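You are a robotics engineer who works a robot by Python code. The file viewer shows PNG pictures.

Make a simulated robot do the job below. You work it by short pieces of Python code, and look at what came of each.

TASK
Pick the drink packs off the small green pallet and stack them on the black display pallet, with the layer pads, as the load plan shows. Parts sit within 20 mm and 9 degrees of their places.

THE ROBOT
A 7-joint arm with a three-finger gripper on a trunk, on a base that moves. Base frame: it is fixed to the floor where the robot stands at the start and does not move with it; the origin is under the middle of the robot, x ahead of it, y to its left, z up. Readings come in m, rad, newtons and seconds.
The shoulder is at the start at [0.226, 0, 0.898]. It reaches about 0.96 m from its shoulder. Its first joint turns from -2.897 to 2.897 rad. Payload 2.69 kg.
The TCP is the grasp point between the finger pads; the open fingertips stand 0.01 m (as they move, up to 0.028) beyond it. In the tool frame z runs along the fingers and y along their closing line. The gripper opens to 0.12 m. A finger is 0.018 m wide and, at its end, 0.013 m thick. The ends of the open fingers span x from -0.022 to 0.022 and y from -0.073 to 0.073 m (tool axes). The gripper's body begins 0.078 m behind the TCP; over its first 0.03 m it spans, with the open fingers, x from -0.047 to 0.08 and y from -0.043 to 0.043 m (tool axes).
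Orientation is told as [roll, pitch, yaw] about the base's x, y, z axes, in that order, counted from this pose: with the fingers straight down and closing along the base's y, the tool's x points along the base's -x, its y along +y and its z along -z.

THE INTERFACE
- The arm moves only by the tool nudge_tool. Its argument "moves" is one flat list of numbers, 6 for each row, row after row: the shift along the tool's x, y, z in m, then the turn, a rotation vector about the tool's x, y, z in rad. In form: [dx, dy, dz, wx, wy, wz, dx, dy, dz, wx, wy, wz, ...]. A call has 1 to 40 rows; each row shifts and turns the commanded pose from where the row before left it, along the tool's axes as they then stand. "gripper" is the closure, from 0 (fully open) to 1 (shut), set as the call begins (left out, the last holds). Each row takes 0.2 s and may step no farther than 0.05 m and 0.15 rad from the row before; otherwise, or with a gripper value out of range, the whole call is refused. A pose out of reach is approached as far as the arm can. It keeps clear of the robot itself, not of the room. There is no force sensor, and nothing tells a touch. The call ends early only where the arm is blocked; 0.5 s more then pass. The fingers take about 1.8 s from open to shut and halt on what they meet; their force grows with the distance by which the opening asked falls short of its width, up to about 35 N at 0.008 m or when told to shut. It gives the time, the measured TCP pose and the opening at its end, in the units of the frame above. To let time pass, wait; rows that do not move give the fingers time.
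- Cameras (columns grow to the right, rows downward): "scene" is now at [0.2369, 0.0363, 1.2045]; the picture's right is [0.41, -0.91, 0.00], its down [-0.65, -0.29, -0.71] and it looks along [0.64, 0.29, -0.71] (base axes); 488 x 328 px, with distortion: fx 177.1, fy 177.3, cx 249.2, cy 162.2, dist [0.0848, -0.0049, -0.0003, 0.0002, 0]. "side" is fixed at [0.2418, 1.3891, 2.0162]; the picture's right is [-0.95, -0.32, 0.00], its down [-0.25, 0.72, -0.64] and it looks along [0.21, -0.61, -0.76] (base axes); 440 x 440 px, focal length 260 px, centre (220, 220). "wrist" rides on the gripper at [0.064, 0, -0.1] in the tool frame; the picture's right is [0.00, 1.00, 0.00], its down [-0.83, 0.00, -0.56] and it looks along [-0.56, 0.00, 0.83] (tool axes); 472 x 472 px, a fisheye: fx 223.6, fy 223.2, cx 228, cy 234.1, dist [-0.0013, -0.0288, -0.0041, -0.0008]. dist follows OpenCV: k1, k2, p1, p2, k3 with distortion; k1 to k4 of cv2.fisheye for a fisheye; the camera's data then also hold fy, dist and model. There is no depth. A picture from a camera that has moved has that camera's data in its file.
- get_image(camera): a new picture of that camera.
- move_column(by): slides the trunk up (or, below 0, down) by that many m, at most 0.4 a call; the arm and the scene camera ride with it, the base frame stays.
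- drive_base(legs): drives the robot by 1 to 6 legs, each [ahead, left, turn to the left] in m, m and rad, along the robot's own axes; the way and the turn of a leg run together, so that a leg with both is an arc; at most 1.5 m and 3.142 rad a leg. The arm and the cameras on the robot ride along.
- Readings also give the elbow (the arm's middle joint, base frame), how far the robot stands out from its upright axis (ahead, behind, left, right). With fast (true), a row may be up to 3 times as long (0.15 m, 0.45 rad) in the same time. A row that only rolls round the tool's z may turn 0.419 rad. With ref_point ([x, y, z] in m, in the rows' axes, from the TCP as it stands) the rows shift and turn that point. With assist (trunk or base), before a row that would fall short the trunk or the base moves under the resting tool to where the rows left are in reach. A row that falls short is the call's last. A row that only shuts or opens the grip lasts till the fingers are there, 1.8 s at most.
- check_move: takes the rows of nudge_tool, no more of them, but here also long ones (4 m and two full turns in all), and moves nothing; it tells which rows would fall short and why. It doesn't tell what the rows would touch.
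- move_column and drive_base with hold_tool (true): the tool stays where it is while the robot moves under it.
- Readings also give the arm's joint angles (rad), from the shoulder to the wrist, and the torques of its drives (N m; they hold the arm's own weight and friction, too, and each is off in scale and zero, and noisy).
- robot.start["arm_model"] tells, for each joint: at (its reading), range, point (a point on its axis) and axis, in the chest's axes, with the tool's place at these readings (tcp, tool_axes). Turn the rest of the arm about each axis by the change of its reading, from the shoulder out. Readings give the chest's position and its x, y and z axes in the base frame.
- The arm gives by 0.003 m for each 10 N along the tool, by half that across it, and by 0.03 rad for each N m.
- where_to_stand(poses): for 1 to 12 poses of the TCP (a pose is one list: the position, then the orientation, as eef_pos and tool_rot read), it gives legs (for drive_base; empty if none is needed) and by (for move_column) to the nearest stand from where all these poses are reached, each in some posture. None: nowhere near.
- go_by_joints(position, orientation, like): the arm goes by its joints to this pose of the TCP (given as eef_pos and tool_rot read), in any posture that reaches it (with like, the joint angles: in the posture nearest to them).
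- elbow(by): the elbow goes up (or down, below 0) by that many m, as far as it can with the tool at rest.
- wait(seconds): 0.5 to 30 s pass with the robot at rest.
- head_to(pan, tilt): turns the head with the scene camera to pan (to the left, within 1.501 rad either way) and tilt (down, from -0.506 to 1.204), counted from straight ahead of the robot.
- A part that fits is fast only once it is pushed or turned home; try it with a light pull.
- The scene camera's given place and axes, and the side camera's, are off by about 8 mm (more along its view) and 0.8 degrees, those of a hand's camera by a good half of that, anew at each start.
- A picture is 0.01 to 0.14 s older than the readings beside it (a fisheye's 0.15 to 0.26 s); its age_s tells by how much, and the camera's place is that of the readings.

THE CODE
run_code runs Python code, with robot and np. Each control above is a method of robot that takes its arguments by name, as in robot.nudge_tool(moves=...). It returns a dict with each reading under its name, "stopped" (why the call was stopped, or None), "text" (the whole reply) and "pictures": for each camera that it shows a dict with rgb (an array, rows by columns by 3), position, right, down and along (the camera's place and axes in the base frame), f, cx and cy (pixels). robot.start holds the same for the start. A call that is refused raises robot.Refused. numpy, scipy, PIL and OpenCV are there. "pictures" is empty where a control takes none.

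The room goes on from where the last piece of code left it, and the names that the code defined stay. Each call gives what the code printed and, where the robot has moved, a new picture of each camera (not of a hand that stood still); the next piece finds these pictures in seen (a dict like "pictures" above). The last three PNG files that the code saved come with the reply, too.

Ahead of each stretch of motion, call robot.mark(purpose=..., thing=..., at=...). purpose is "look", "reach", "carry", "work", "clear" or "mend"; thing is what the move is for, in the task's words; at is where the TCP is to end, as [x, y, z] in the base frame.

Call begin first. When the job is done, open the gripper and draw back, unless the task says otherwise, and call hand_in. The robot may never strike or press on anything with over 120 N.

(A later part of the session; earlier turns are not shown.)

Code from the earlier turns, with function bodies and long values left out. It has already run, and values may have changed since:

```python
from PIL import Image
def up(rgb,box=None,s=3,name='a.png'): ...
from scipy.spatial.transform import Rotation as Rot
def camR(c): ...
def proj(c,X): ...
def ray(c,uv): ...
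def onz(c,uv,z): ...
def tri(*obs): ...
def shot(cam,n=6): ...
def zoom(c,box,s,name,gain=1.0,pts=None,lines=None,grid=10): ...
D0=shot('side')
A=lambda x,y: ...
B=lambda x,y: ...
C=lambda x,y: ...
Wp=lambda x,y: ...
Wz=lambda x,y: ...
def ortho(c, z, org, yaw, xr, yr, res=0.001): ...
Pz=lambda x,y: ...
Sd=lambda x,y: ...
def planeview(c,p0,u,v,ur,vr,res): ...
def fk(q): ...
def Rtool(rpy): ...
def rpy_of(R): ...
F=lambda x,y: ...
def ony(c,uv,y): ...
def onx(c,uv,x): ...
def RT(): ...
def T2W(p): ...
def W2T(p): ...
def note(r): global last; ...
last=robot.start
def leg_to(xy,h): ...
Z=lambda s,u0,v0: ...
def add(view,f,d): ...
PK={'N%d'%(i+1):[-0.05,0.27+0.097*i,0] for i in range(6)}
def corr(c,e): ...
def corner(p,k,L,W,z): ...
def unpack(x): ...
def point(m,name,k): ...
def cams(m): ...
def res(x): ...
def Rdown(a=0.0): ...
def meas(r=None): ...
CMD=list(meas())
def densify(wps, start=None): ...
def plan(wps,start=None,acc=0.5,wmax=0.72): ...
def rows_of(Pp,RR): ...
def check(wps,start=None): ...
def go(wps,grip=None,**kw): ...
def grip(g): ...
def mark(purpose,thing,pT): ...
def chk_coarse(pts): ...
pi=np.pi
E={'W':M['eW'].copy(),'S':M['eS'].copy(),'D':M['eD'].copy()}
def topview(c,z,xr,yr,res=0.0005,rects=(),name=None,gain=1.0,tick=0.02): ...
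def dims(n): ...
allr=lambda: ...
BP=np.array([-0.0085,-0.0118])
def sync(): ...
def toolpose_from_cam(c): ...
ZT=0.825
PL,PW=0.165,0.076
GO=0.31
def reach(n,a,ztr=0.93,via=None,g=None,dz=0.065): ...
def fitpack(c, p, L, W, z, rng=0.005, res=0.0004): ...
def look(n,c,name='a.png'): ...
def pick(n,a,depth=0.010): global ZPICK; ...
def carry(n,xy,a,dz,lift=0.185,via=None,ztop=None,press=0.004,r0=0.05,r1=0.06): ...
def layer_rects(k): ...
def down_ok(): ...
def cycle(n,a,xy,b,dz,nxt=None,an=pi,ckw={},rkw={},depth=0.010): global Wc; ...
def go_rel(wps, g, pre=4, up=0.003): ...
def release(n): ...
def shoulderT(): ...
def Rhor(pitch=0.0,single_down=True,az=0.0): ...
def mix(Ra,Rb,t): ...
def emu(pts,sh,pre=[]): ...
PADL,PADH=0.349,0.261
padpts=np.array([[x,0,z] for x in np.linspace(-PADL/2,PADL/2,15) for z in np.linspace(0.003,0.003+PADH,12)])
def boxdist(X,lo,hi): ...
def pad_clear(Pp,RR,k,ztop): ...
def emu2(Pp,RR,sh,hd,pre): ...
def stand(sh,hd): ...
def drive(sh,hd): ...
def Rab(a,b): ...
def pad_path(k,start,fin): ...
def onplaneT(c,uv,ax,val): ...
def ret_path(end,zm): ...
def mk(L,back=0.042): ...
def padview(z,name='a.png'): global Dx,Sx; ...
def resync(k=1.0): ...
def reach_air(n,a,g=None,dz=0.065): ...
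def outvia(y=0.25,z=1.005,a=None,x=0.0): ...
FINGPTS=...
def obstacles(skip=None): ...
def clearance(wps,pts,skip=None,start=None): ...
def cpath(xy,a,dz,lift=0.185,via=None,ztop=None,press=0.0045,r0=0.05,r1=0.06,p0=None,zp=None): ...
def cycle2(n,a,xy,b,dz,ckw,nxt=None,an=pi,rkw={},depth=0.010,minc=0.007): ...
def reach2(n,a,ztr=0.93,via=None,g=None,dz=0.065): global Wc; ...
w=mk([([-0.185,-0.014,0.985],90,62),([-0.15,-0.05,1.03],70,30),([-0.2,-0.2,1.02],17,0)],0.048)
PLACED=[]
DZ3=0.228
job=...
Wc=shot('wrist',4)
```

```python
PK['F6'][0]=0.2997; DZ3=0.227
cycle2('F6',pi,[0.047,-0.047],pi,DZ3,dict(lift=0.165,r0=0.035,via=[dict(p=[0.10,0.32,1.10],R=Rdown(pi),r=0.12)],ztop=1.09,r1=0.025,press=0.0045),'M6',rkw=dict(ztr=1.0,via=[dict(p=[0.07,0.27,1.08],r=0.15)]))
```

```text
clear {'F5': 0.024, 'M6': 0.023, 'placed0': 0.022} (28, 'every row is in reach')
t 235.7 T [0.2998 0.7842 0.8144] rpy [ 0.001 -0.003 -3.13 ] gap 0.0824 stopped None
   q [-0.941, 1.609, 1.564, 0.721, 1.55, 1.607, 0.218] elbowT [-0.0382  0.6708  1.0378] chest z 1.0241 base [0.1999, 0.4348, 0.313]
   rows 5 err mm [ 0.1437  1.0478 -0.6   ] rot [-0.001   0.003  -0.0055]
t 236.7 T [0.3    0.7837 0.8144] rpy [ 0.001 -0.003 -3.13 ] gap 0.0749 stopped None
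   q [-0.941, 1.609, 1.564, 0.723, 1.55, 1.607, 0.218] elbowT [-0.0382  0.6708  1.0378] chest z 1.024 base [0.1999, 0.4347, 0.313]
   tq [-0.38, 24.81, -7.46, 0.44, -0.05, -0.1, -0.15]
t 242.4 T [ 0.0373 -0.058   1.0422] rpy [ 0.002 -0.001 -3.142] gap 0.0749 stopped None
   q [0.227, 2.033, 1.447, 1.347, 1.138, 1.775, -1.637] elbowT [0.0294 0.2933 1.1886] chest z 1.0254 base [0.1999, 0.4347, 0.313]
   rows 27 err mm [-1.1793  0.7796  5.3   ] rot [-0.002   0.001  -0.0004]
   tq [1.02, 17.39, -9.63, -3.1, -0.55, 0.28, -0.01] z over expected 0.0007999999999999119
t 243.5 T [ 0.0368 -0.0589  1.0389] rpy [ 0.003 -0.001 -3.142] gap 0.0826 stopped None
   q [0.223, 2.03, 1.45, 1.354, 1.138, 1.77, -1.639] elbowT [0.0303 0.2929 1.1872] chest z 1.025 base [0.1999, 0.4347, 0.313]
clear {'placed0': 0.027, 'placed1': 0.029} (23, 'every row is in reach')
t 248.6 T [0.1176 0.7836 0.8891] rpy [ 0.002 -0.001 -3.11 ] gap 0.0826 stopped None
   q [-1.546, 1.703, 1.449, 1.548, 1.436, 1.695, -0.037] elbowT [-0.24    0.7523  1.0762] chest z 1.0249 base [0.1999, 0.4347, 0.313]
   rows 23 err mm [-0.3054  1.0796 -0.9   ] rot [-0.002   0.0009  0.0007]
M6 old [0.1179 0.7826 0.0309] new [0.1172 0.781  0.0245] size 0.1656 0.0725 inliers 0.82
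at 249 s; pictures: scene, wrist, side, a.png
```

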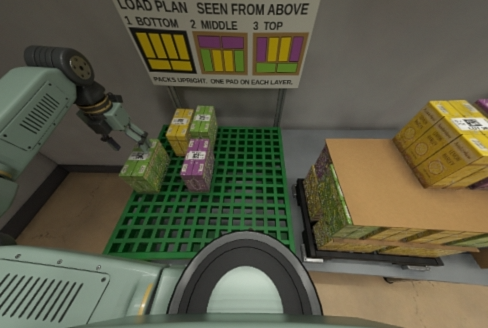

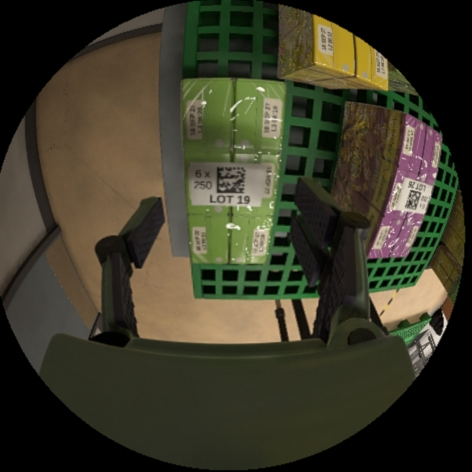

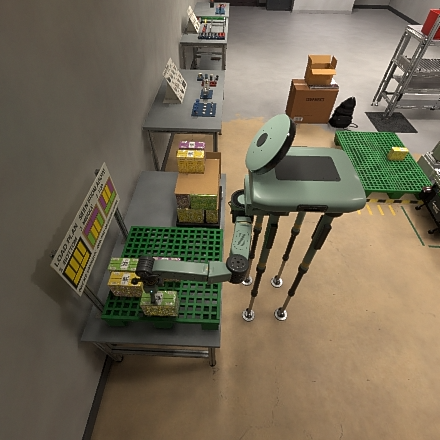

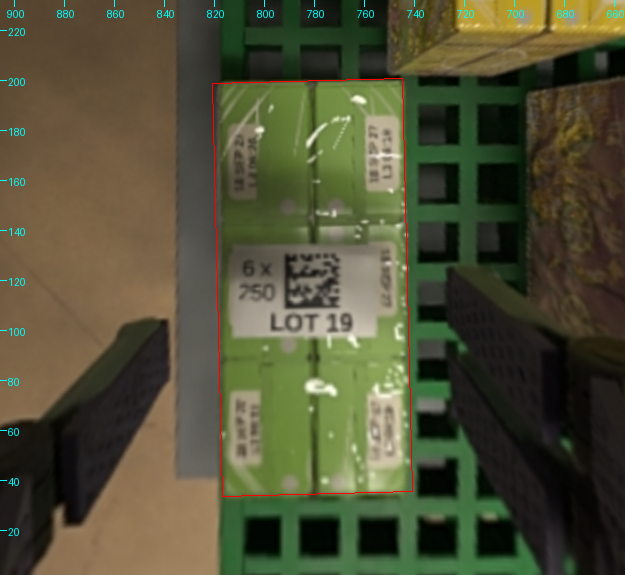

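```python
ok=cycle2('M6',pi,[-0.094,-0.096],pi/2,DZ3,dict(lift=0.17,r0=0.07,via=[dict(p=[0.0,0.33,1.10],R=Rdown(0.62*pi),r=0.12),dict(p=[-0.122,0.08,1.09],R=Rdown(pi/2),r=0.06)],ztop=1.09,r1=0.025,press=0.0045))
if ok:
    p0=CMD[0].copy(); tgt=np.array([0.2165,0.688])
    w=[dict(p=p0+[0,0,0.085],r=0.04),dict(p=[0.0,0.25,1.09],R=Rdown(0.72*pi),r=0.15),dict(p=[tgt[0],tgt[1],0.935],R=Rdown(pi+0.005),r=0.04),dict(p=[tgt[0],tgt[1],0.89])]
    c=check(w); cl=clearance(w,FINGPTS); print(c,cl)
    if 'every' in c[1] and min(list(cl.values())+[1])>0.01:
        mark('reach','yellow drink pack',[tgt[0],tgt[1],0.815]); go(w)
        Wc=shot('wrist',6); c=corr(Wc,E['W'])
        for n in ('F5','F4','M4'):
            q=PK[n]
            for rng in(0.006,0.004): q,l,w_,ok=fitpack(c,q,PL,PW,0.823,rng)
            print(n,np.array(PK[n]),q,l,w_,ok)
        topview(c,0.823,(0.05,0.43),(0.53,0.78),0.0003,[(PK[n],PL,PW) for n in('F5','F4','M4')],'a.png',gain=1.3)
```

```text
clear {'F5': 0.022, 'placed0': 0.021, 'placed1': 0.021} (29, 'every row is in reach')
t 250.1 T [0.1177 0.7802 0.8151] rpy [ 0.003 -0.003 -3.119] gap 0.0826 stopped None
   q [-1.557, 1.613, 1.545, 1.592, 1.527, 1.597, -0.045] elbowT [-0.2414  0.7566  1.0402] chest z 1.0249 base [0.1999, 0.4347, 0.313]
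   rows 5 err mm [ 0.3147 -0.2939  0.1   ] rot [-0.0031  0.0029 -0.0019]
t 251.1 T [0.1177 0.7806 0.8153] rpy [ 0.001 -0.003 -3.119] gap 0.0752 stopped None
   q [-1.557, 1.613, 1.545, 1.592, 1.527, 1.597, -0.045] elbowT [-0.2414  0.7566  1.0402] chest z 1.0249 base [0.1999, 0.4347, 0.313]
   tq [0.58, 17.86, -10.9, -0.45, -0.18, -0.02, -0.1]
t 257.0 T [-0.1048 -0.1085  1.0439] rpy [ 0.001 -0.004  1.57 ] gap 0.0752 stopped None
   q [0.454, 2.047, 1.422, 1.426, 1.11, 1.772, -0.377] elbowT [-0.0068  0.2258  1.1929] chest z 1.0227 base [0.1999, 0.4347, 0.313]
   rows 28 err mm [-2.3354 -0.6634  6.1   ] rot [ 0.004   0.001  -0.0008]
   tq [-0.06, 17.36, -10.59, -3.52, -0.52, 0.34, -0.07] z over expected 0.0015999999999998238
t 258.5 T [-0.1041 -0.108   1.0394] rpy [ 0.001 -0.004  1.57 ] gap 0.0829 stopped None
   q [0.447, 2.044, 1.422, 1.435, 1.112, 1.766, -0.379] elbowT [-0.0055  0.2289  1.191 ] chest z 1.0223 base [0.1999, 0.4347, 0.313]
(24, 'every row is in reach') {'placed0': 0.029, 'placed1': 0.03, 'placed2': 0.03}
t 263.8 T [0.2158 0.6893 0.888 ] rpy [ 0.    -0.001 -3.143] gap 0.0829 stopped None
   q [-1.265, 1.742, 1.503, 1.459, 1.408, 1.658, -0.192] elbowT [-0.1409  0.7235  1.0893] chest z 1.0249 base [0.1999, 0.4347, 0.313]
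   rows 24 err mm [-0.6574  1.3007 -2.    ] rot [-0.      0.001  -0.0064]
F5 [0.2992 0.6881 0.0092] [ 0.2972  0.6887 -0.0189] 0.1599724633668943 0.07505037384763238 0.9183673469387755
F4 [0.3251 0.6046 0.0096] [ 0.3268  0.6009 -0.0148] 0.16479740450263566 0.07399542792812949 0.8541666666666666
M4 [0.1239 0.5944 0.018 ] [0.1205 0.5952 0.0074] 0.16658425535621932 0.07743620402329542 0.5121951219512195
at 264 s; pictures: scene, wrist, side, a.png
```

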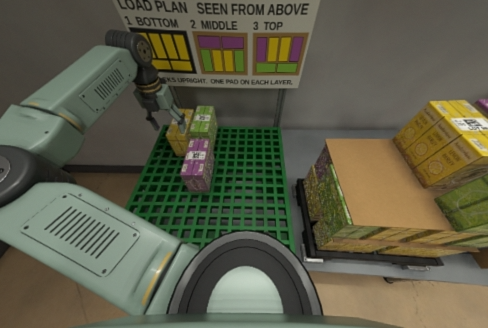

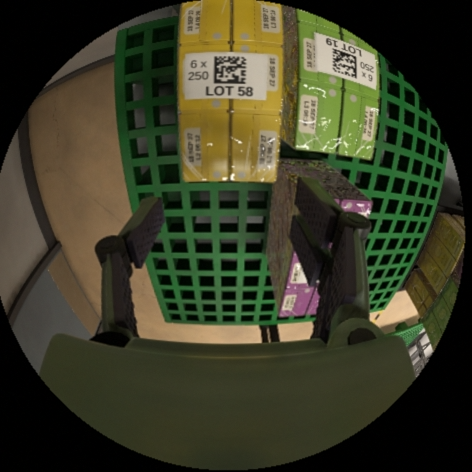

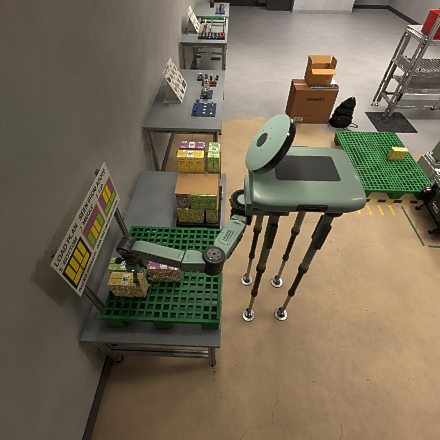

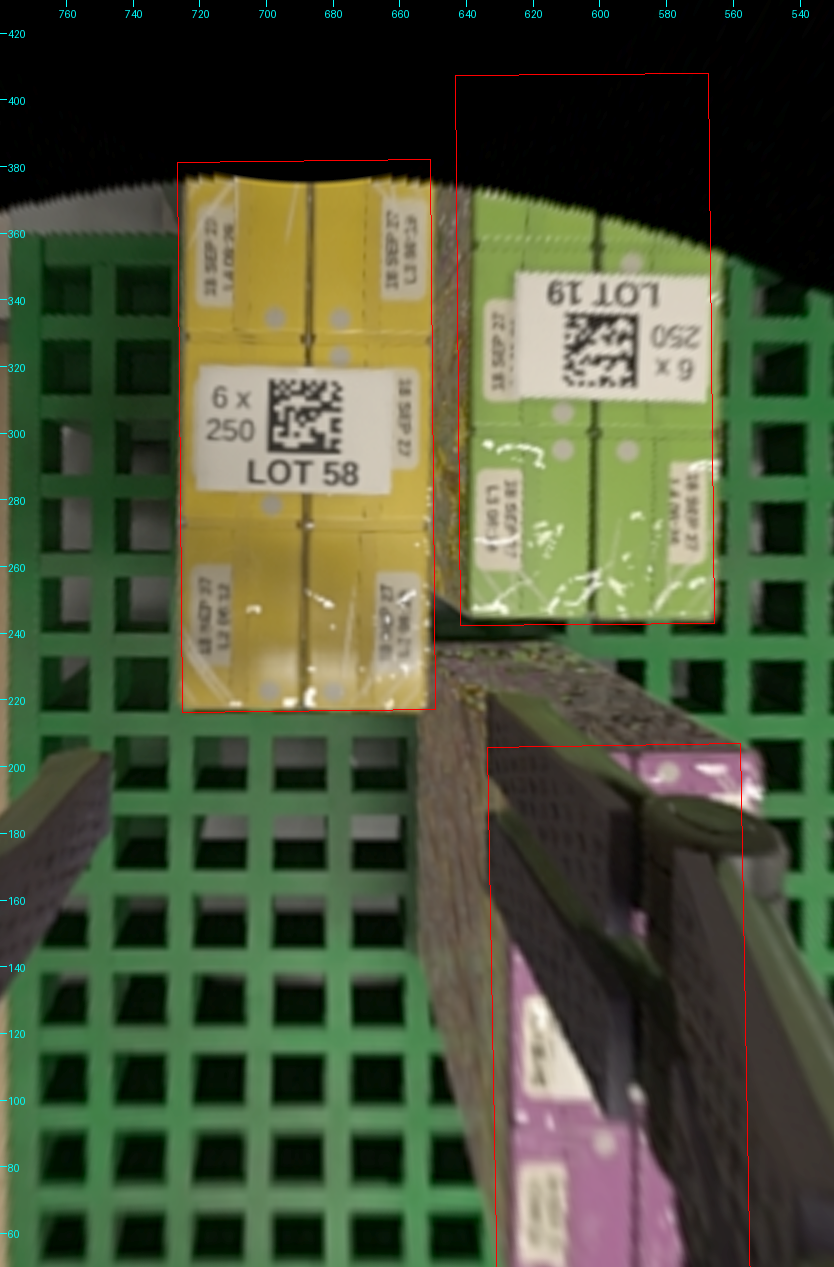

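```python
go([dict(p=[0.2185,0.6885,ZT-0.008],R=Rdown(pi-0.004),v=0.12)])
e=meas()[0]-CMD[0]
if abs(e[2])<0.003:
    grip(1.0); Wa=shot('wrist',2)
    if 0.070<last['finger_gap']<0.079:
        end=CMD[0]+[-0.085,0.003,0]
        mark('work','yellow drink pack',end); go([dict(p=end,v=0.09)])
        print(last['joint torques'])
        Wb=shot('wrist',4); c=corr(Wb,E['W'])
        topview(c,0.823,(0.05,0.33),(0.55,0.78),0.0003,[([0.2135,0.691,0],PL,PW)],'a.png',gain=1.3)
```

```text
t 265.1 T [0.2165 0.6896 0.8167] rpy [ 0.    -0.001 -3.145] gap 0.0829 stopped None
   q [-1.269, 1.653, 1.588, 1.491, 1.489, 1.562, -0.206] elbowT [-0.1424  0.7282  1.0539] chest z 1.0249 base [0.1999, 0.4347, 0.313]
   rows 5 err mm [-2.032   1.1307 -0.3   ] rot [0.     0.001  0.0006]
t 266.1 T [0.2184 0.6884 0.8182] rpy [-0.001  0.    -3.151] gap 0.0749 stopped None
   q [-1.269, 1.653, 1.587, 1.492, 1.489, 1.562, -0.197] elbowT [-0.1421  0.7273  1.0525] chest z 1.0249 base [0.1999, 0.4347, 0.313]
t 267.7 T [0.135  0.6915 0.818 ] rpy [-0.005  0.008 -3.154] gap 0.0749 stopped None
   q [-1.508, 1.665, 1.573, 1.784, 1.485, 1.541, -0.251] elbowT [-0.2249  0.7484  1.0553] chest z 1.0249 base [0.1999, 0.4348, 0.313]
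   rows 6 err mm [ 1.4795 -0.0046  1.    ] rot [ 0.0049 -0.008  -0.0084]
[-1.24, 15.82, -8.91, -0.67, -0.65, 1.27, 0.04]
at 268 s; pictures: scene, wrist, side, a.png
```

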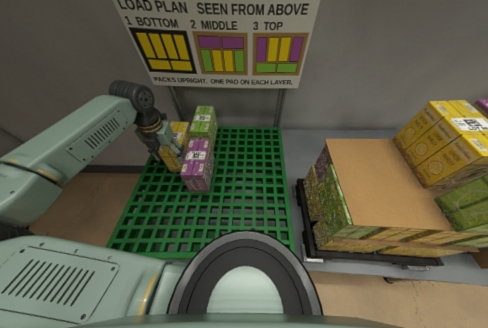

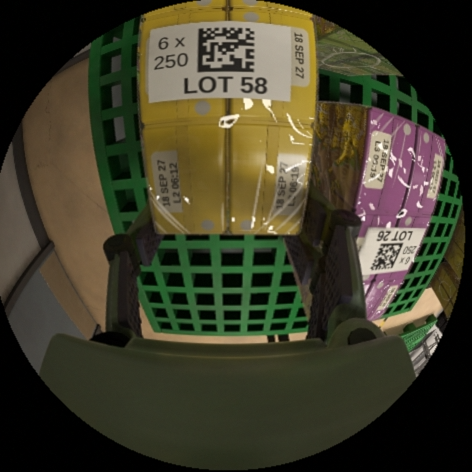

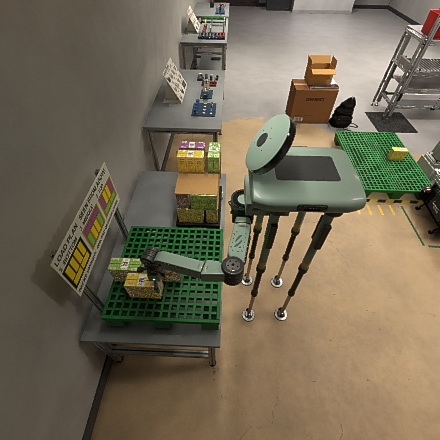

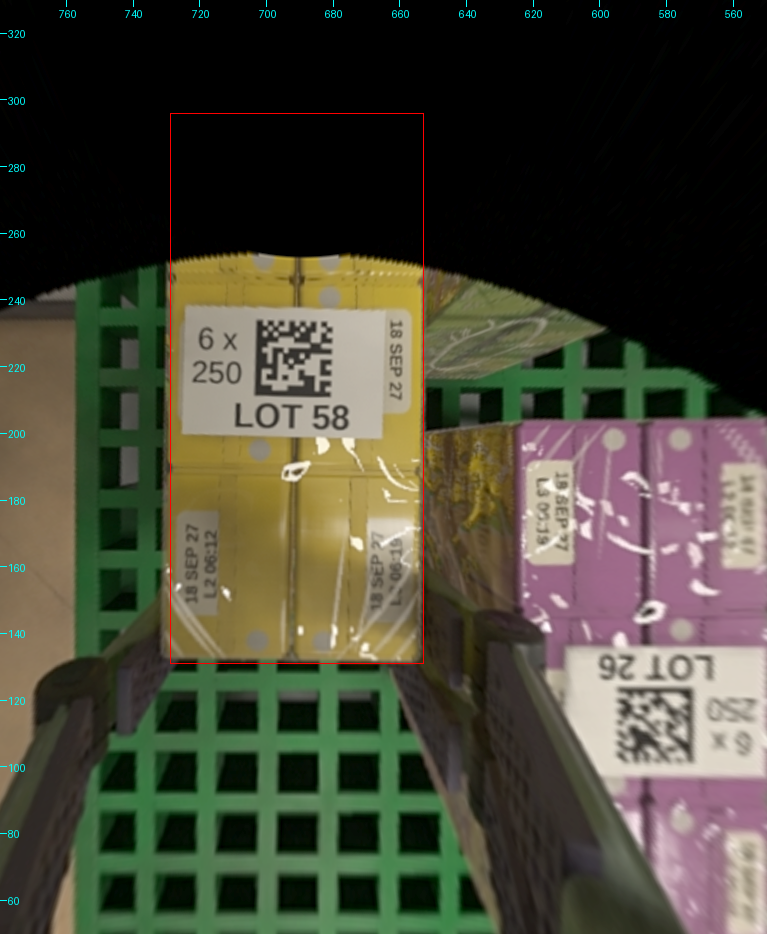

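```python
PK['F5']=[0.2155,0.6908,-0.010]; PK['M4']=[0.1235,0.590,0.012]; PK['F4']=[0.327,0.603,-0.008]
mark('reach','yellow drink pack',[0.2155,0.6908,0.815]); grip(GO)
cycle2('F5',pi,[0.047,0.0485],pi,DZ3,dict(lift=0.17,r0=0.04,via=[dict(p=[0.07,0.33,1.10],R=Rdown(pi),r=0.12)],ztop=1.09,r1=0.025,press=0.004),'M4',rkw=dict(ztr=1.0,via=[dict(p=[0.07,0.27,1.08],r=0.15)]))
```

```text
t 268.5 T [0.1341 0.692  0.8164] rpy [-0.001 -0.001 -3.144] gap 0.0824 stopped None
   q [-1.504, 1.665, 1.576, 1.782, 1.482, 1.546, -0.26] elbowT [-0.2254  0.7502  1.0583] chest z 1.0249 base [0.1998, 0.4347, 0.313]
clear {'F4': 0.022, 'M4': 0.029, 'placed1': 0.022, 'placed2': 0.034} (24, 'every row is in reach')
t 269.8 T [0.2159 0.6905 0.8142] rpy [-0.003 -0.005 -3.152] gap 0.0824 stopped None
   q [-1.272, 1.656, 1.599, 1.489, 1.484, 1.553, -0.192] elbowT [-0.146   0.7276  1.0551] chest z 1.0249 base [0.1999, 0.4347, 0.313]
   rows 5 err mm [ 0.4106 -0.2642 -0.8   ] rot [ 0.0031  0.005  -0.0004]
t 271.0 T [0.2158 0.6901 0.8143] rpy [-0.003 -0.003 -3.152] gap 0.075 stopped None
   q [-1.272, 1.656, 1.599, 1.492, 1.485, 1.552, -0.192] elbowT [-0.146   0.7276  1.0551] chest z 1.0249 base [0.1999, 0.4347, 0.313]
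   tq [-0.18, 19.56, -10.88, -0.97, 0.05, 0.04, -0.07]
t 275.9 T [0.0365 0.0378 1.0416] rpy [ 0.    -0.002 -3.147] gap 0.075 stopped None
   q [-0.077, 2.035, 1.318, 1.655, 1.075, 1.758, -1.665] elbowT [0.0425 0.3885 1.1955] chest z 1.0251 base [0.1999, 0.4347, 0.313]
   rows 23 err mm [-1.9986  1.1015  4.3   ] rot [ 0.      0.002  -0.0054]
   tq [-0.05, 15.8, -9.61, -4.01, -0.17, 0.37, -0.02] z over expected 0.00029999999999996696
t 276.9 T [0.0369 0.0377 1.0393] rpy [ 0.    -0.004 -3.139] gap 0.0823 stopped None
   q [-0.082, 2.035, 1.319, 1.66, 1.075, 1.752, -1.674] elbowT [0.041  0.3881 1.1932] chest z 1.0247 base [0.1999, 0.4347, 0.313]
clear {'placed1': 0.029, 'placed3': 0.029} (17, 'every row is in reach')
t 280.8 T [0.1249 0.5909 0.8908] rpy [ 0.001 -0.001 -3.135] gap 0.0823 stopped None
   q [-1.443, 1.742, 1.412, 1.963, 1.351, 1.649, -0.536] elbowT [-0.2044  0.7432  1.0907] chest z 1.0238 base [0.1999, 0.4347, 0.313]
   rows 17 err mm [1.3957 0.8816 0.8   ] rot [-0.001   0.001  -0.0054]
M4 old [0.1235 0.59   0.012 ] new [0.1243 0.5897 0.0032] size 0.1664 0.0756 inliers 0.87
at 281 s; pictures: scene, wrist, side, a.png
```

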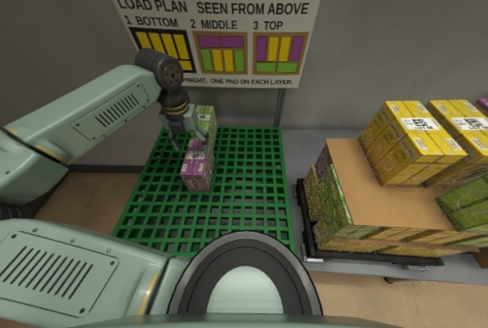

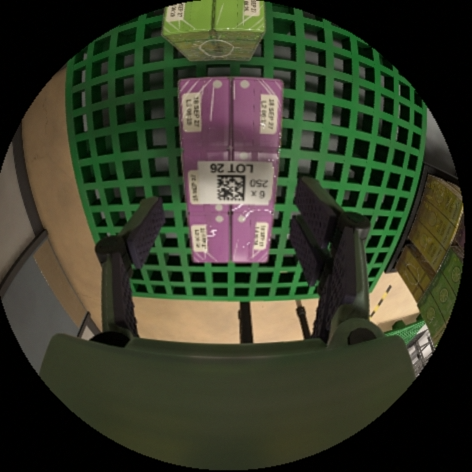

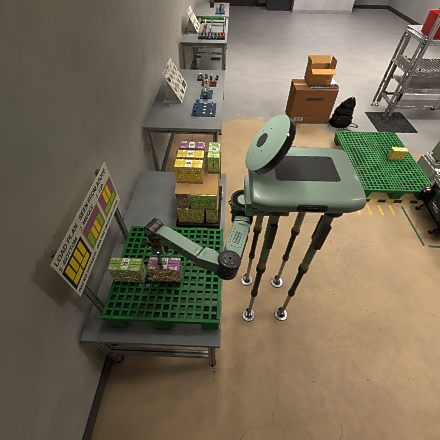

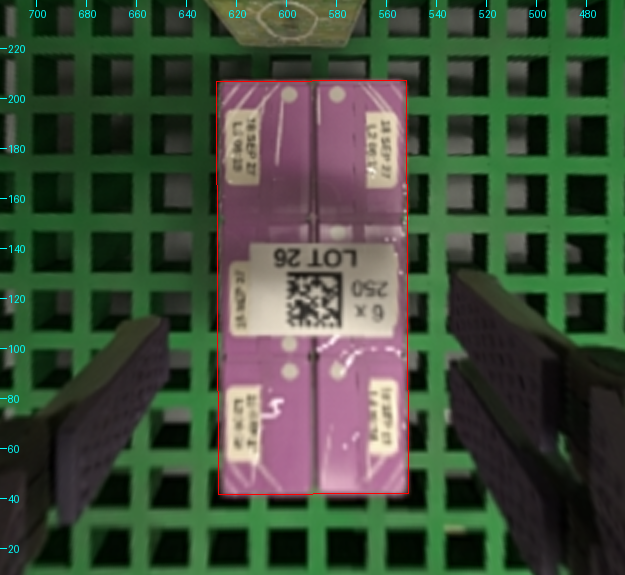

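```python
cycle2('M4',pi,[0.047,0.1435],pi,DZ3,dict(lift=0.10,r0=0.07,via=[dict(p=[0.06,0.32,1.10],R=Rdown(pi),r=0.10)],ztop=1.09,r1=0.025,press=0.004),'F4',rkw=dict(ztr=1.0,via=[dict(p=[0.14,0.30,1.085],r=0.12)]))
Sc=shot('scene',4); Dc=shot('side',4)
ims=[topview(corr(c,E[k]),1.052,(-0.2,0.2),(-0.26,0.24),0.0008,layer_rects(3),tick=0.05) for c,k in((Sc,'S'),(Dc,'D'))]
Image.fromarray(np.hstack([np.array(i) for i in ims])).save('b.png')
```

```text
clear {'F4': 0.039, 'placed3': 0.022} (18, 'every row is in reach')
t 282.2 T [0.122  0.5906 0.8153] rpy [ 0.    -0.002 -3.142] gap 0.0823 stopped None
   q [-1.445, 1.656, 1.553, 2.004, 1.485, 1.552, -0.546] elbowT [-0.2002  0.7476  1.0511] chest z 1.0238 base [0.1999, 0.4347, 0.313]
   rows 5 err mm [-1.5864  1.3197  0.3   ] rot [-0.      0.002  -0.0036]
t 283.1 T [0.122  0.5908 0.8153] rpy [-0.002 -0.002 -3.142] gap 0.0748 stopped None
   q [-1.445, 1.656, 1.553, 2.004, 1.485, 1.552, -0.546] elbowT [-0.2002  0.7476  1.0511] chest z 1.0237 base [0.1999, 0.4347, 0.313]
   tq [-0.07, 14.39, -10.65, -0.58, 0.02, -0.06, -0.16]
t 286.8 T [0.0373 0.1313 1.0424] rpy [-0.002 -0.002 -3.142] gap 0.0748 stopped None
   q [-0.365, 2.004, 1.182, 1.878, 1.028, 1.775, -1.644] elbowT [0.0333 0.4839 1.188 ] chest z 1.0233 base [0.1999, 0.4347, 0.313]
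   rows 17 err mm [-1.2481 -0.4464  4.1   ] rot [ 0.002   0.002  -0.0004]
   tq [0.51, 14.38, -10.75, -6.02, 0.07, 0.24, -0.01] z over expected 9.999999999976694e-05
t 288.1 T [0.0367 0.1332 1.0411] rpy [ 0.    -0.002 -3.142] gap 0.0823 stopped None
   q [-0.368, 2.004, 1.182, 1.881, 1.026, 1.772, -1.646] elbowT [0.0323 0.4825 1.1865] chest z 1.0231 base [0.1999, 0.4347, 0.313]
clear {'placed3': 0.03, 'placed4': 0.029} (17, 'every row is in reach')
t 292.0 T [0.3249 0.6031 0.8891] rpy [ 0.001  0.    -3.151] gap 0.0823 stopped None
   q [-0.888, 1.7, 1.48, 1.124, 1.491, 1.709, -0.225] elbowT [-0.0292  0.6525  1.0732] chest z 1.0232 base [0.1999, 0.4347, 0.313]
   rows 17 err mm [-2.0558  0.1094 -0.9   ] rot [-0.001   0.     -0.0014]
F4 old [ 0.327  0.603 -0.008] new [ 0.3269  0.6025 -0.0098] size 0.1654 0.0748 inliers 0.79
at 292 s; pictures: scene, wrist, side, a.png, b.png
```

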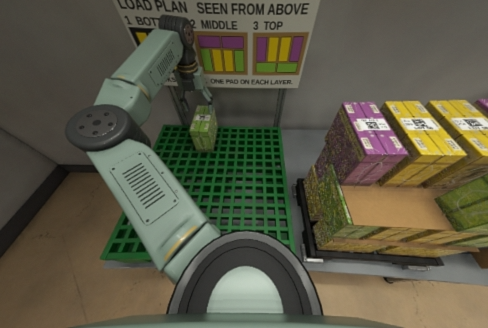

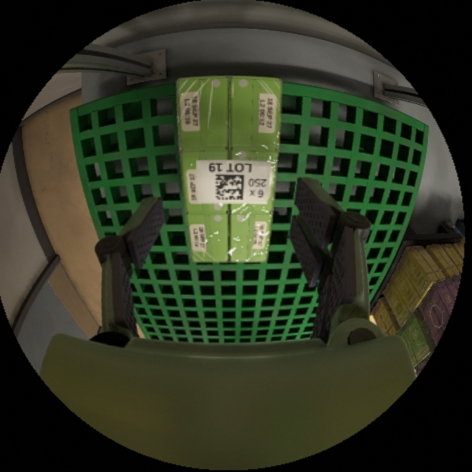

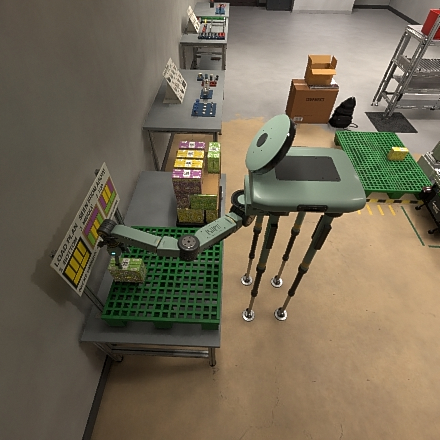

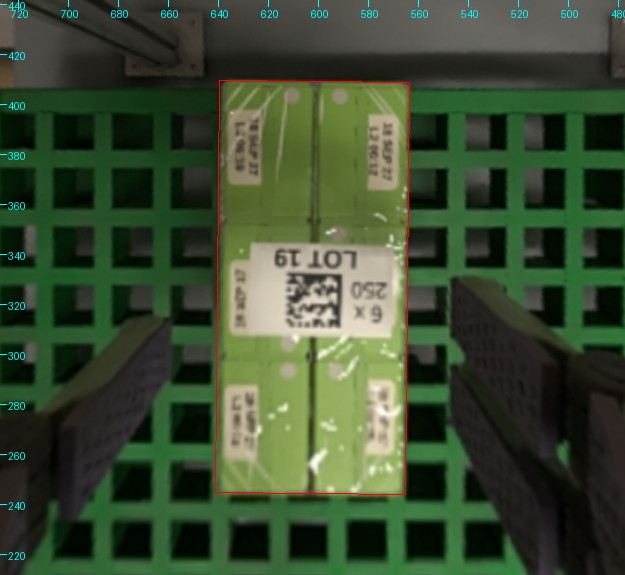

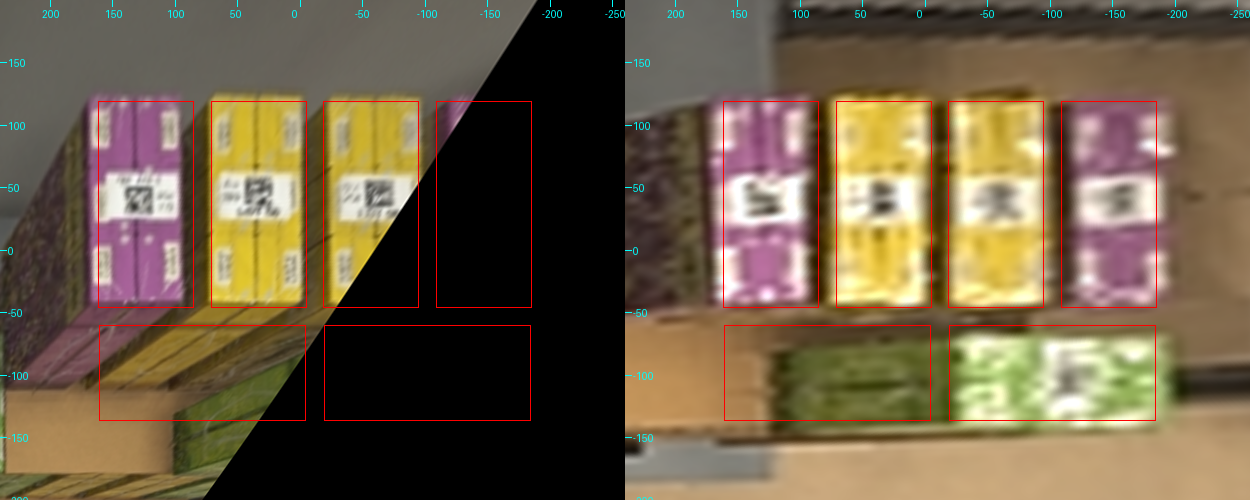

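```python
_obs=obstacles
def obstacles(skip=None):
    s=shoulderT(); return _obs(skip)+[([s[0],s[1],0],(0.19,0.19),1.3,'shoulder')]
cycle2('F4',pi,[-0.0945,0.096],pi/2,DZ3,dict(lift=0.09,r0=0.06,via=[dict(p=[0.06,0.37,1.085],R=Rdown(0.55*pi),r=0.10),dict(p=[-0.105,0.295,1.095],R=Rdown(pi/2),r=0.05),dict(p=[-0.114,0.17,1.092],r=0.04)],ztop=1.09,r1=0.025,press=0.004),minc=0.015)
```

```text
clear {'placed1': 0.033, 'placed2': 0.03, 'placed3': 0.021, 'placed4': 0.021, 'shoulder': 0.033} (26, 'every row is in reach')
t 293.3 T [0.3273 0.6016 0.8155] rpy [ 0.003  0.001 -3.151] gap 0.0827 stopped None
   q [-0.901, 1.604, 1.545, 1.162, 1.548, 1.609, -0.241] elbowT [-0.031   0.6602  1.0373] chest z 1.0232 base [0.1999, 0.4347, 0.313]
   rows 5 err mm [-0.5784 -0.843   0.5   ] rot [-0.003  -0.001   0.0004]
t 294.3 T [0.3274 0.6018 0.8156] rpy [ 0.001  0.001 -3.151] gap 0.0746 stopped None
   q [-0.902, 1.604, 1.545, 1.162, 1.548, 1.607, -0.241] elbowT [-0.031   0.6602  1.0373] chest z 1.0232 base [0.1999, 0.4347, 0.313]
   tq [-0.08, 21.87, -9.9, 0.25, -0.06, -0.02, -0.1]
t 299.7 T [-0.1053  0.0852  1.0427] rpy [ 0.001 -0.002  1.565] gap 0.0746 stopped None
   q [-0.106, 1.995, 1.073, 2.042, 0.956, 1.772, -0.518] elbowT [0.0408 0.4009 1.1864] chest z 1.023 base [0.1998, 0.4347, 0.313]
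   rows 25 err mm [-2.3167  1.0299  4.1   ] rot [ 0.002   0.001  -0.0058]
   tq [-0.11, 11.58, -9.86, -6.56, 0.02, -0.08, -0.07] z over expected 9.999999999976694e-05
t 300.9 T [-0.1057  0.0862  1.0425] rpy [0.001 0.    1.565] gap 0.0822 stopped None
   q [-0.106, 1.995, 1.077, 2.044, 0.958, 1.77, -0.518] elbowT [0.0472 0.4036 1.1899] chest z 1.0227 base [0.1999, 0.4347, 0.313]
at 301 s; pictures: scene, wrist, side
```

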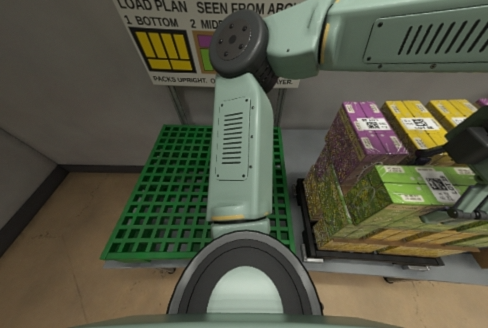

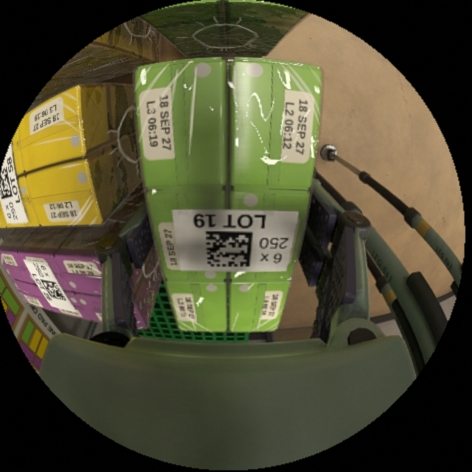

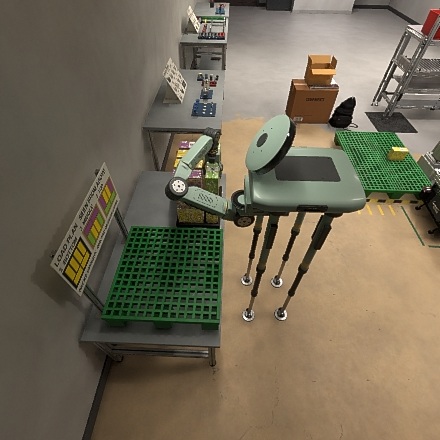

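```python
p0=CMD[0].copy()
w=[dict(p=p0+[0,0,0.085])]; print(check(w))
mark('clear','green drink pack',w[-1]['p']); go(w)
Wl=shot('wrist',4); c=corr(Wl,E['W'])
for (p,z) in PLACED:
    L,W=(PW,PL) if abs(np.sin(p[2]))>0.5 else (PL,PW); q=[p[0],p[1],0]
    for rng in(0.008,0.005): q,l,w_,ok=fitpack(c,q,L,W,1.051,rng)
    print(q-np.r_[BP,0],round(l,4),round(w_,4),round(ok,2))
topview(c,1.051,(-0.2,0.2),(-0.26,0.24),0.0008,layer_rects(3),'b.png',tick=0.05)
SH3=[-0.60,-0.45]; HDP=0.3
leg=leg_to(*stand(SH3,HDP)); print(leg)
q=np.array(last['joint angles']); tcp,Rr,J=fk(q); ch=np.array(last['chest position']); b0=np.array(last['robot x, y, heading'])
arm=np.r_[np.linspace(J[1],J[3],15),np.linspace(J[3],J[5],15)]+[0.126,0,ch[2]]
for t in np.linspace(0,0.6,7):
    th=leg[2]*t; V=np.eye(2)*t if t==0 else np.array([[np.sin(th),-(1-np.cos(th))],[1-np.cos(th),np.sin(th)]])/leg[2]
    xy=b0[:2]+Rot.from_euler('z',b0[2]).as_matrix()[:2,:2]@V@leg[:2]
    X=W2T(arm@Rot.from_euler('z',b0[2]+th).as_matrix().T+np.r_[xy,0]); print(round(t,1),X[0],round(boxdist(X,[-0.145,-0.197,0.5],[0.125,0.172,1.053]),3))
s=np.array([0.031,-0.409,0.826]); f=np.array([-0.139,-0.011,1.056]); Pp,RR=plan(pad_path(2,s,f),start=(s,Rdown(pi)))
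Pp=np.r_[[s+[0,0,0.1]],Pp,[f,f+[-0.05,0,0]]]; RR=np.r_[[RR[0]],RR,[RR[-1]]*2]
print(emu2(Pp,RR,SH3+[1.02],HDP,[]))
```

```text
(4, 'every row is in reach')
t 302.3 T [-0.1066  0.0861  1.1266] rpy [0.001 0.    1.565] gap 0.0822 stopped None
   q [-0.075, 2.098, 0.97, 1.847, 0.855, 1.911, -0.476] elbowT [0.028  0.3913 1.2201] chest z 1.0227 base [0.1999, 0.4347, 0.313]
   rows 4 err mm [-3.6315  1.8553  0.    ] rot [ 0.      0.001  -0.0058]
[ 0.0508 -0.1458  0.0293] 0.165 0.0763 0.45
[ 0.0496 -0.0466  0.0072] 0.1685 0.0755 0.69
[-0.0964 -0.0968 -0.009 ] 0.071 0.165 0.9
[ 0.0491  0.0504 -0.0054] 0.1652 0.0728 0.98
[0.0492 0.147  0.0029] 0.1658 0.0733 0.77
[-0.0972  0.098  -0.0088] 0.0718 0.1648 0.72
[-0.45606707069096314, -0.8498083424714292, 0.287]
0.0 [-0.273   0.3935  1.0227] 0.225
0.1 [-0.3164  0.3138  1.0227] 0.16
0.2 [-0.3576  0.2329  1.0227] 0.115
0.3 [-0.3964  0.1508  1.0227] 0.113
0.4 [-0.4328  0.0677  1.0227] 0.133
0.5 [-0.4668 -0.0165  1.0227] 0.152
0.6 [-0.4984 -0.1016  1.0227] 0.17
every row is in reach
at 302 s; pictures: scene, wrist, side, b.png
```

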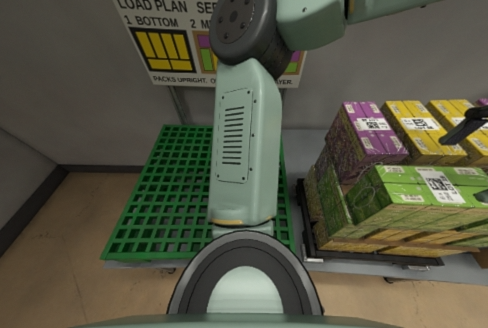

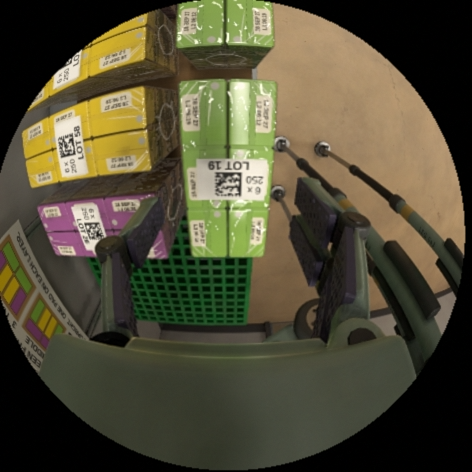

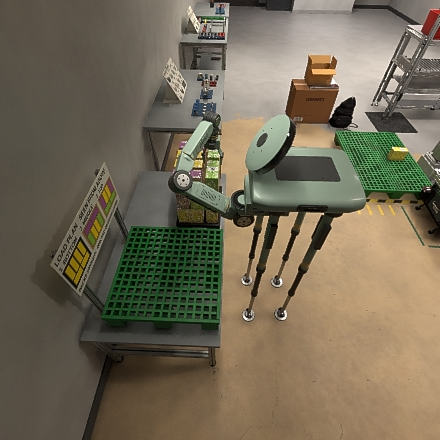

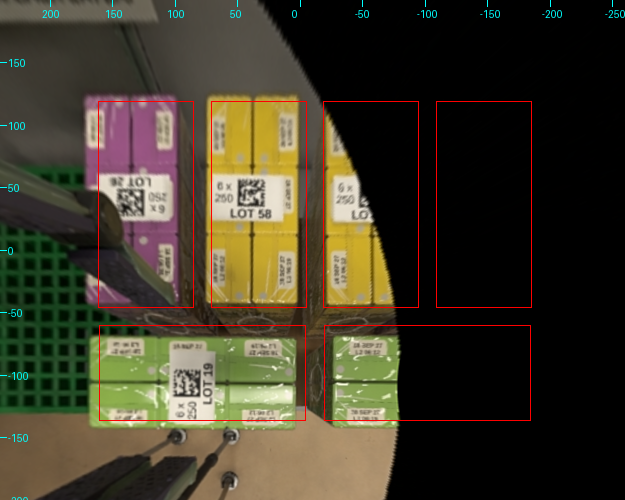

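```python
mark('reach','layer pad',[0.031,-0.409,0.826])
drive(SH3,HDP); resync(0.8)
w=[dict(p=[0.0,-0.43,0.965],R=Rdown(pi),r=0.05),dict(p=[0.031,-0.409,0.895])]
c=check(w); print(c,clearance(w,FINGPTS))
if 'every' in c[1] and not last['stopped']:
    go(w,grip=0.72)
    Wp1=shot('wrist',4)
    topview(corr(Wp1,E['W']),0.823,(-0.2,0.24),(-0.52,-0.26),0.0004,[([0.031,-0.409,0],PADL,0.004)],'a.png',gain=1.3)
```

```text
t 309.3 T [-0.3508 -0.692   1.1271] rpy [ 0.001 -0.003  1.85 ] gap 0.0822 stopped None
   q [-0.075, 2.098, 0.97, 1.847, 0.855, 1.911, -0.476] elbowT [-0.3087 -0.3637  1.2215] chest z 1.0231 base [0.1614, -0.5248, 0.594]
   after drive err mm [3.1418 7.2945 0.5   ] rot [ 0.0026  0.0018 -0.0018] shoulder [-0.6023 -0.4447  1.0231]
(14, 'every row is in reach') {}
t 312.5 T [ 0.0318 -0.4097  0.8943] rpy [ 0.003 -0.005 -3.141] gap 0.0338 stopped None
   q [-0.335, 1.745, 1.536, 1.133, 1.421, 1.679, -0.511] elbowT [-0.2968 -0.2631  1.0876] chest z 1.023 base [0.1614, -0.525, 0.594]
   rows 14 err mm [ 0.8448 -0.7099 -0.7   ] rot [-0.003   0.005   0.0006]
at 312 s; pictures: scene, wrist, side, a.png
```

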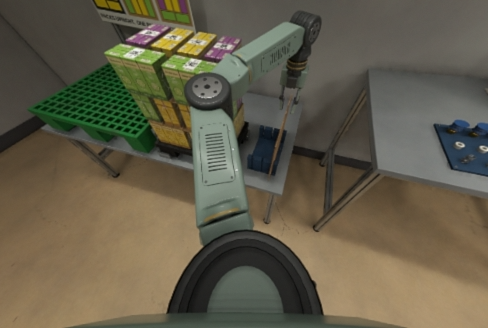

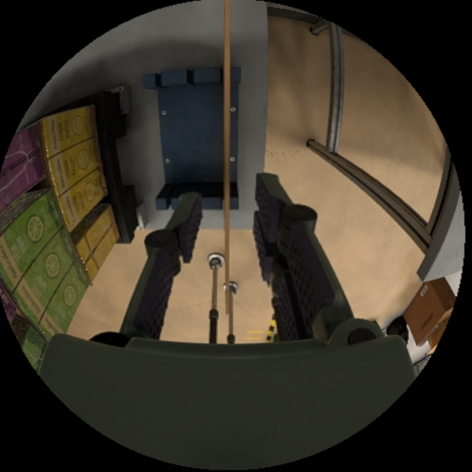

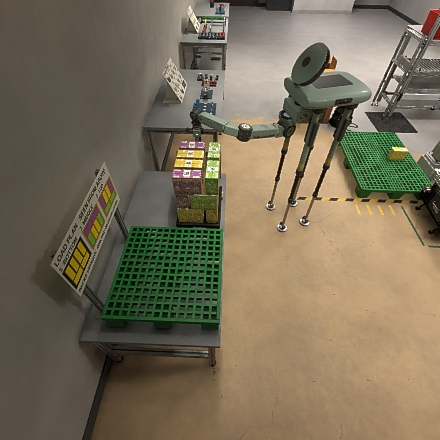

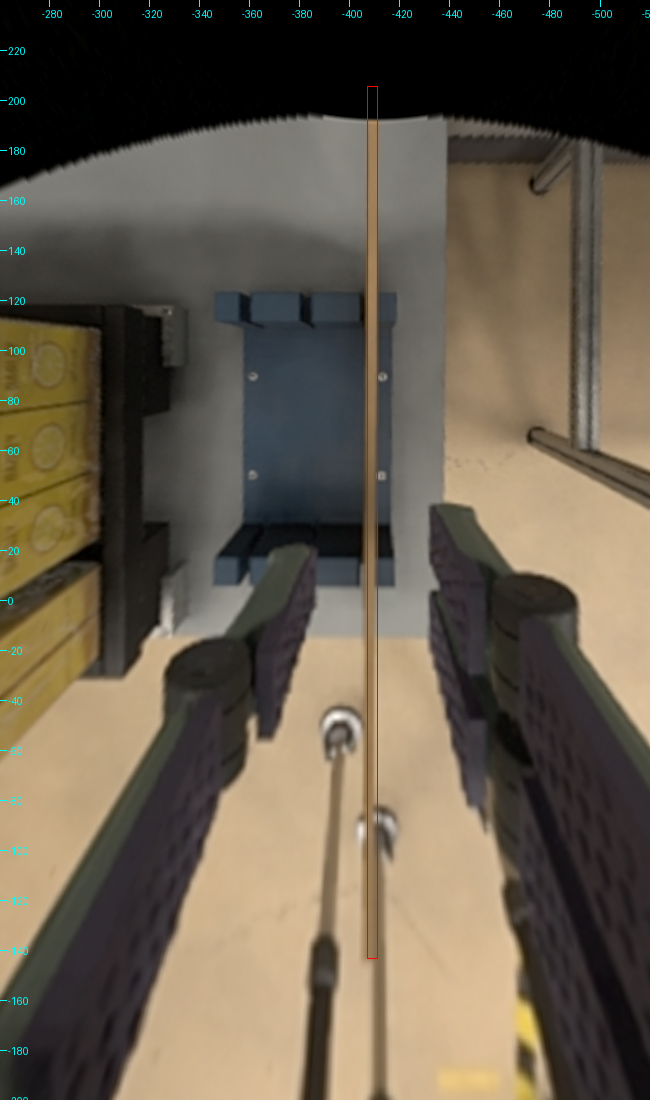

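```python
print('next table corner',W2T(tri((corr(shot('scene',1),E['S']),(381,172)),(corr(D0,E['D']),(222,130)))[0]))
go([dict(p=[0.0305,-0.4082,0.826],R=Rdown(pi),v=0.12)])
grip(1.0)
assert 0.002<last['finger_gap']<0.006
fin=np.array([-0.139,-0.011,1.0555])
w=pad_path(2,CMD[0],fin); Pp,RR=plan(w); cl=pad_clear(Pp,RR,2,1.053).min(0); print(cl)
X=np.concatenate([p+padpts@R.T for p,R in zip(Pp,RR)]); print('rightmost',X[X[:,1].argmin()], boxdist(X,[-0.3,-2,0],[0.6,-0.7,0.82]))
c=check(w+[dict(p=fin),dict(p=fin+[-0.048,0,0])]); print(c)
if 'every' in c[1] and cl.min()>0.02 and boxdist(X,[-0.3,-2,0],[0.6,-0.7,0.82])>0.03:
    mark('carry','layer pad',fin); go(w)
    Wp3=shot('wrist',4); Sp3=shot('scene',4); Dp3=shot('side',4)
    zoom(Wp3,(60,0,400,360),3,'a.png',1.3,grid=20)
    ims=[topview(corr(c,E[k]),meas()[0][2],(-0.2,0.2),(-0.26,0.24),0.0008,[([BP[0],BP[1],0],PADH,PADL)],tick=0.05) for c,k in((Sp3,'S'),(Dp3,'D'))]
    Image.fromarray(np.hstack([np.array(i) for i in ims])).save('b.png')
```

```text
next table corner [-0.1425 -0.7632  0.8057]
t 313.7 T [ 0.0316 -0.4079  0.8252] rpy [ 0.002 -0.002 -3.14 ] gap 0.0338 stopped None
   q [-0.356, 1.66, 1.595, 1.189, 1.477, 1.581, -0.534] elbowT [-0.299  -0.2526  1.0531] chest z 1.023 base [0.1614, -0.525, 0.594]
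   rows 4 err mm [ 1.0533  0.2551 -0.8   ] rot [-0.002   0.002   0.0016]
t 314.8 T [ 0.0315 -0.4076  0.825 ] rpy [-0.003 -0.002 -3.142] gap 0.0041 stopped None
   q [-0.356, 1.66, 1.595, 1.189, 1.48, 1.583, -0.534] elbowT [-0.299  -0.2526  1.0531] chest z 1.023 base [0.1614, -0.525, 0.594]
[0.0375 0.2792 0.3191 1.    ]
rightmost [-0.0268 -0.682   0.9475] 0.08080626170976679
(28, 'every row is in reach')
t 320.5 T [-0.1378 -0.0115  1.0889] rpy [ 1.568 -0.005 -1.572] gap 0.0041 stopped None
   q [-1.555, 1.196, 1.056, 1.829, 1.48, 0.604, -1.258] elbowT [-0.6653 -0.1062  0.9043] chest z 1.0211 base [0.1614, -0.525, 0.594]
   rows 26 err mm [ 1.1519 -0.4757 -1.6   ] rot [-0.005   0.0028 -0.0012]
at 320 s; pictures: scene, wrist, side, a.png, b.png
```

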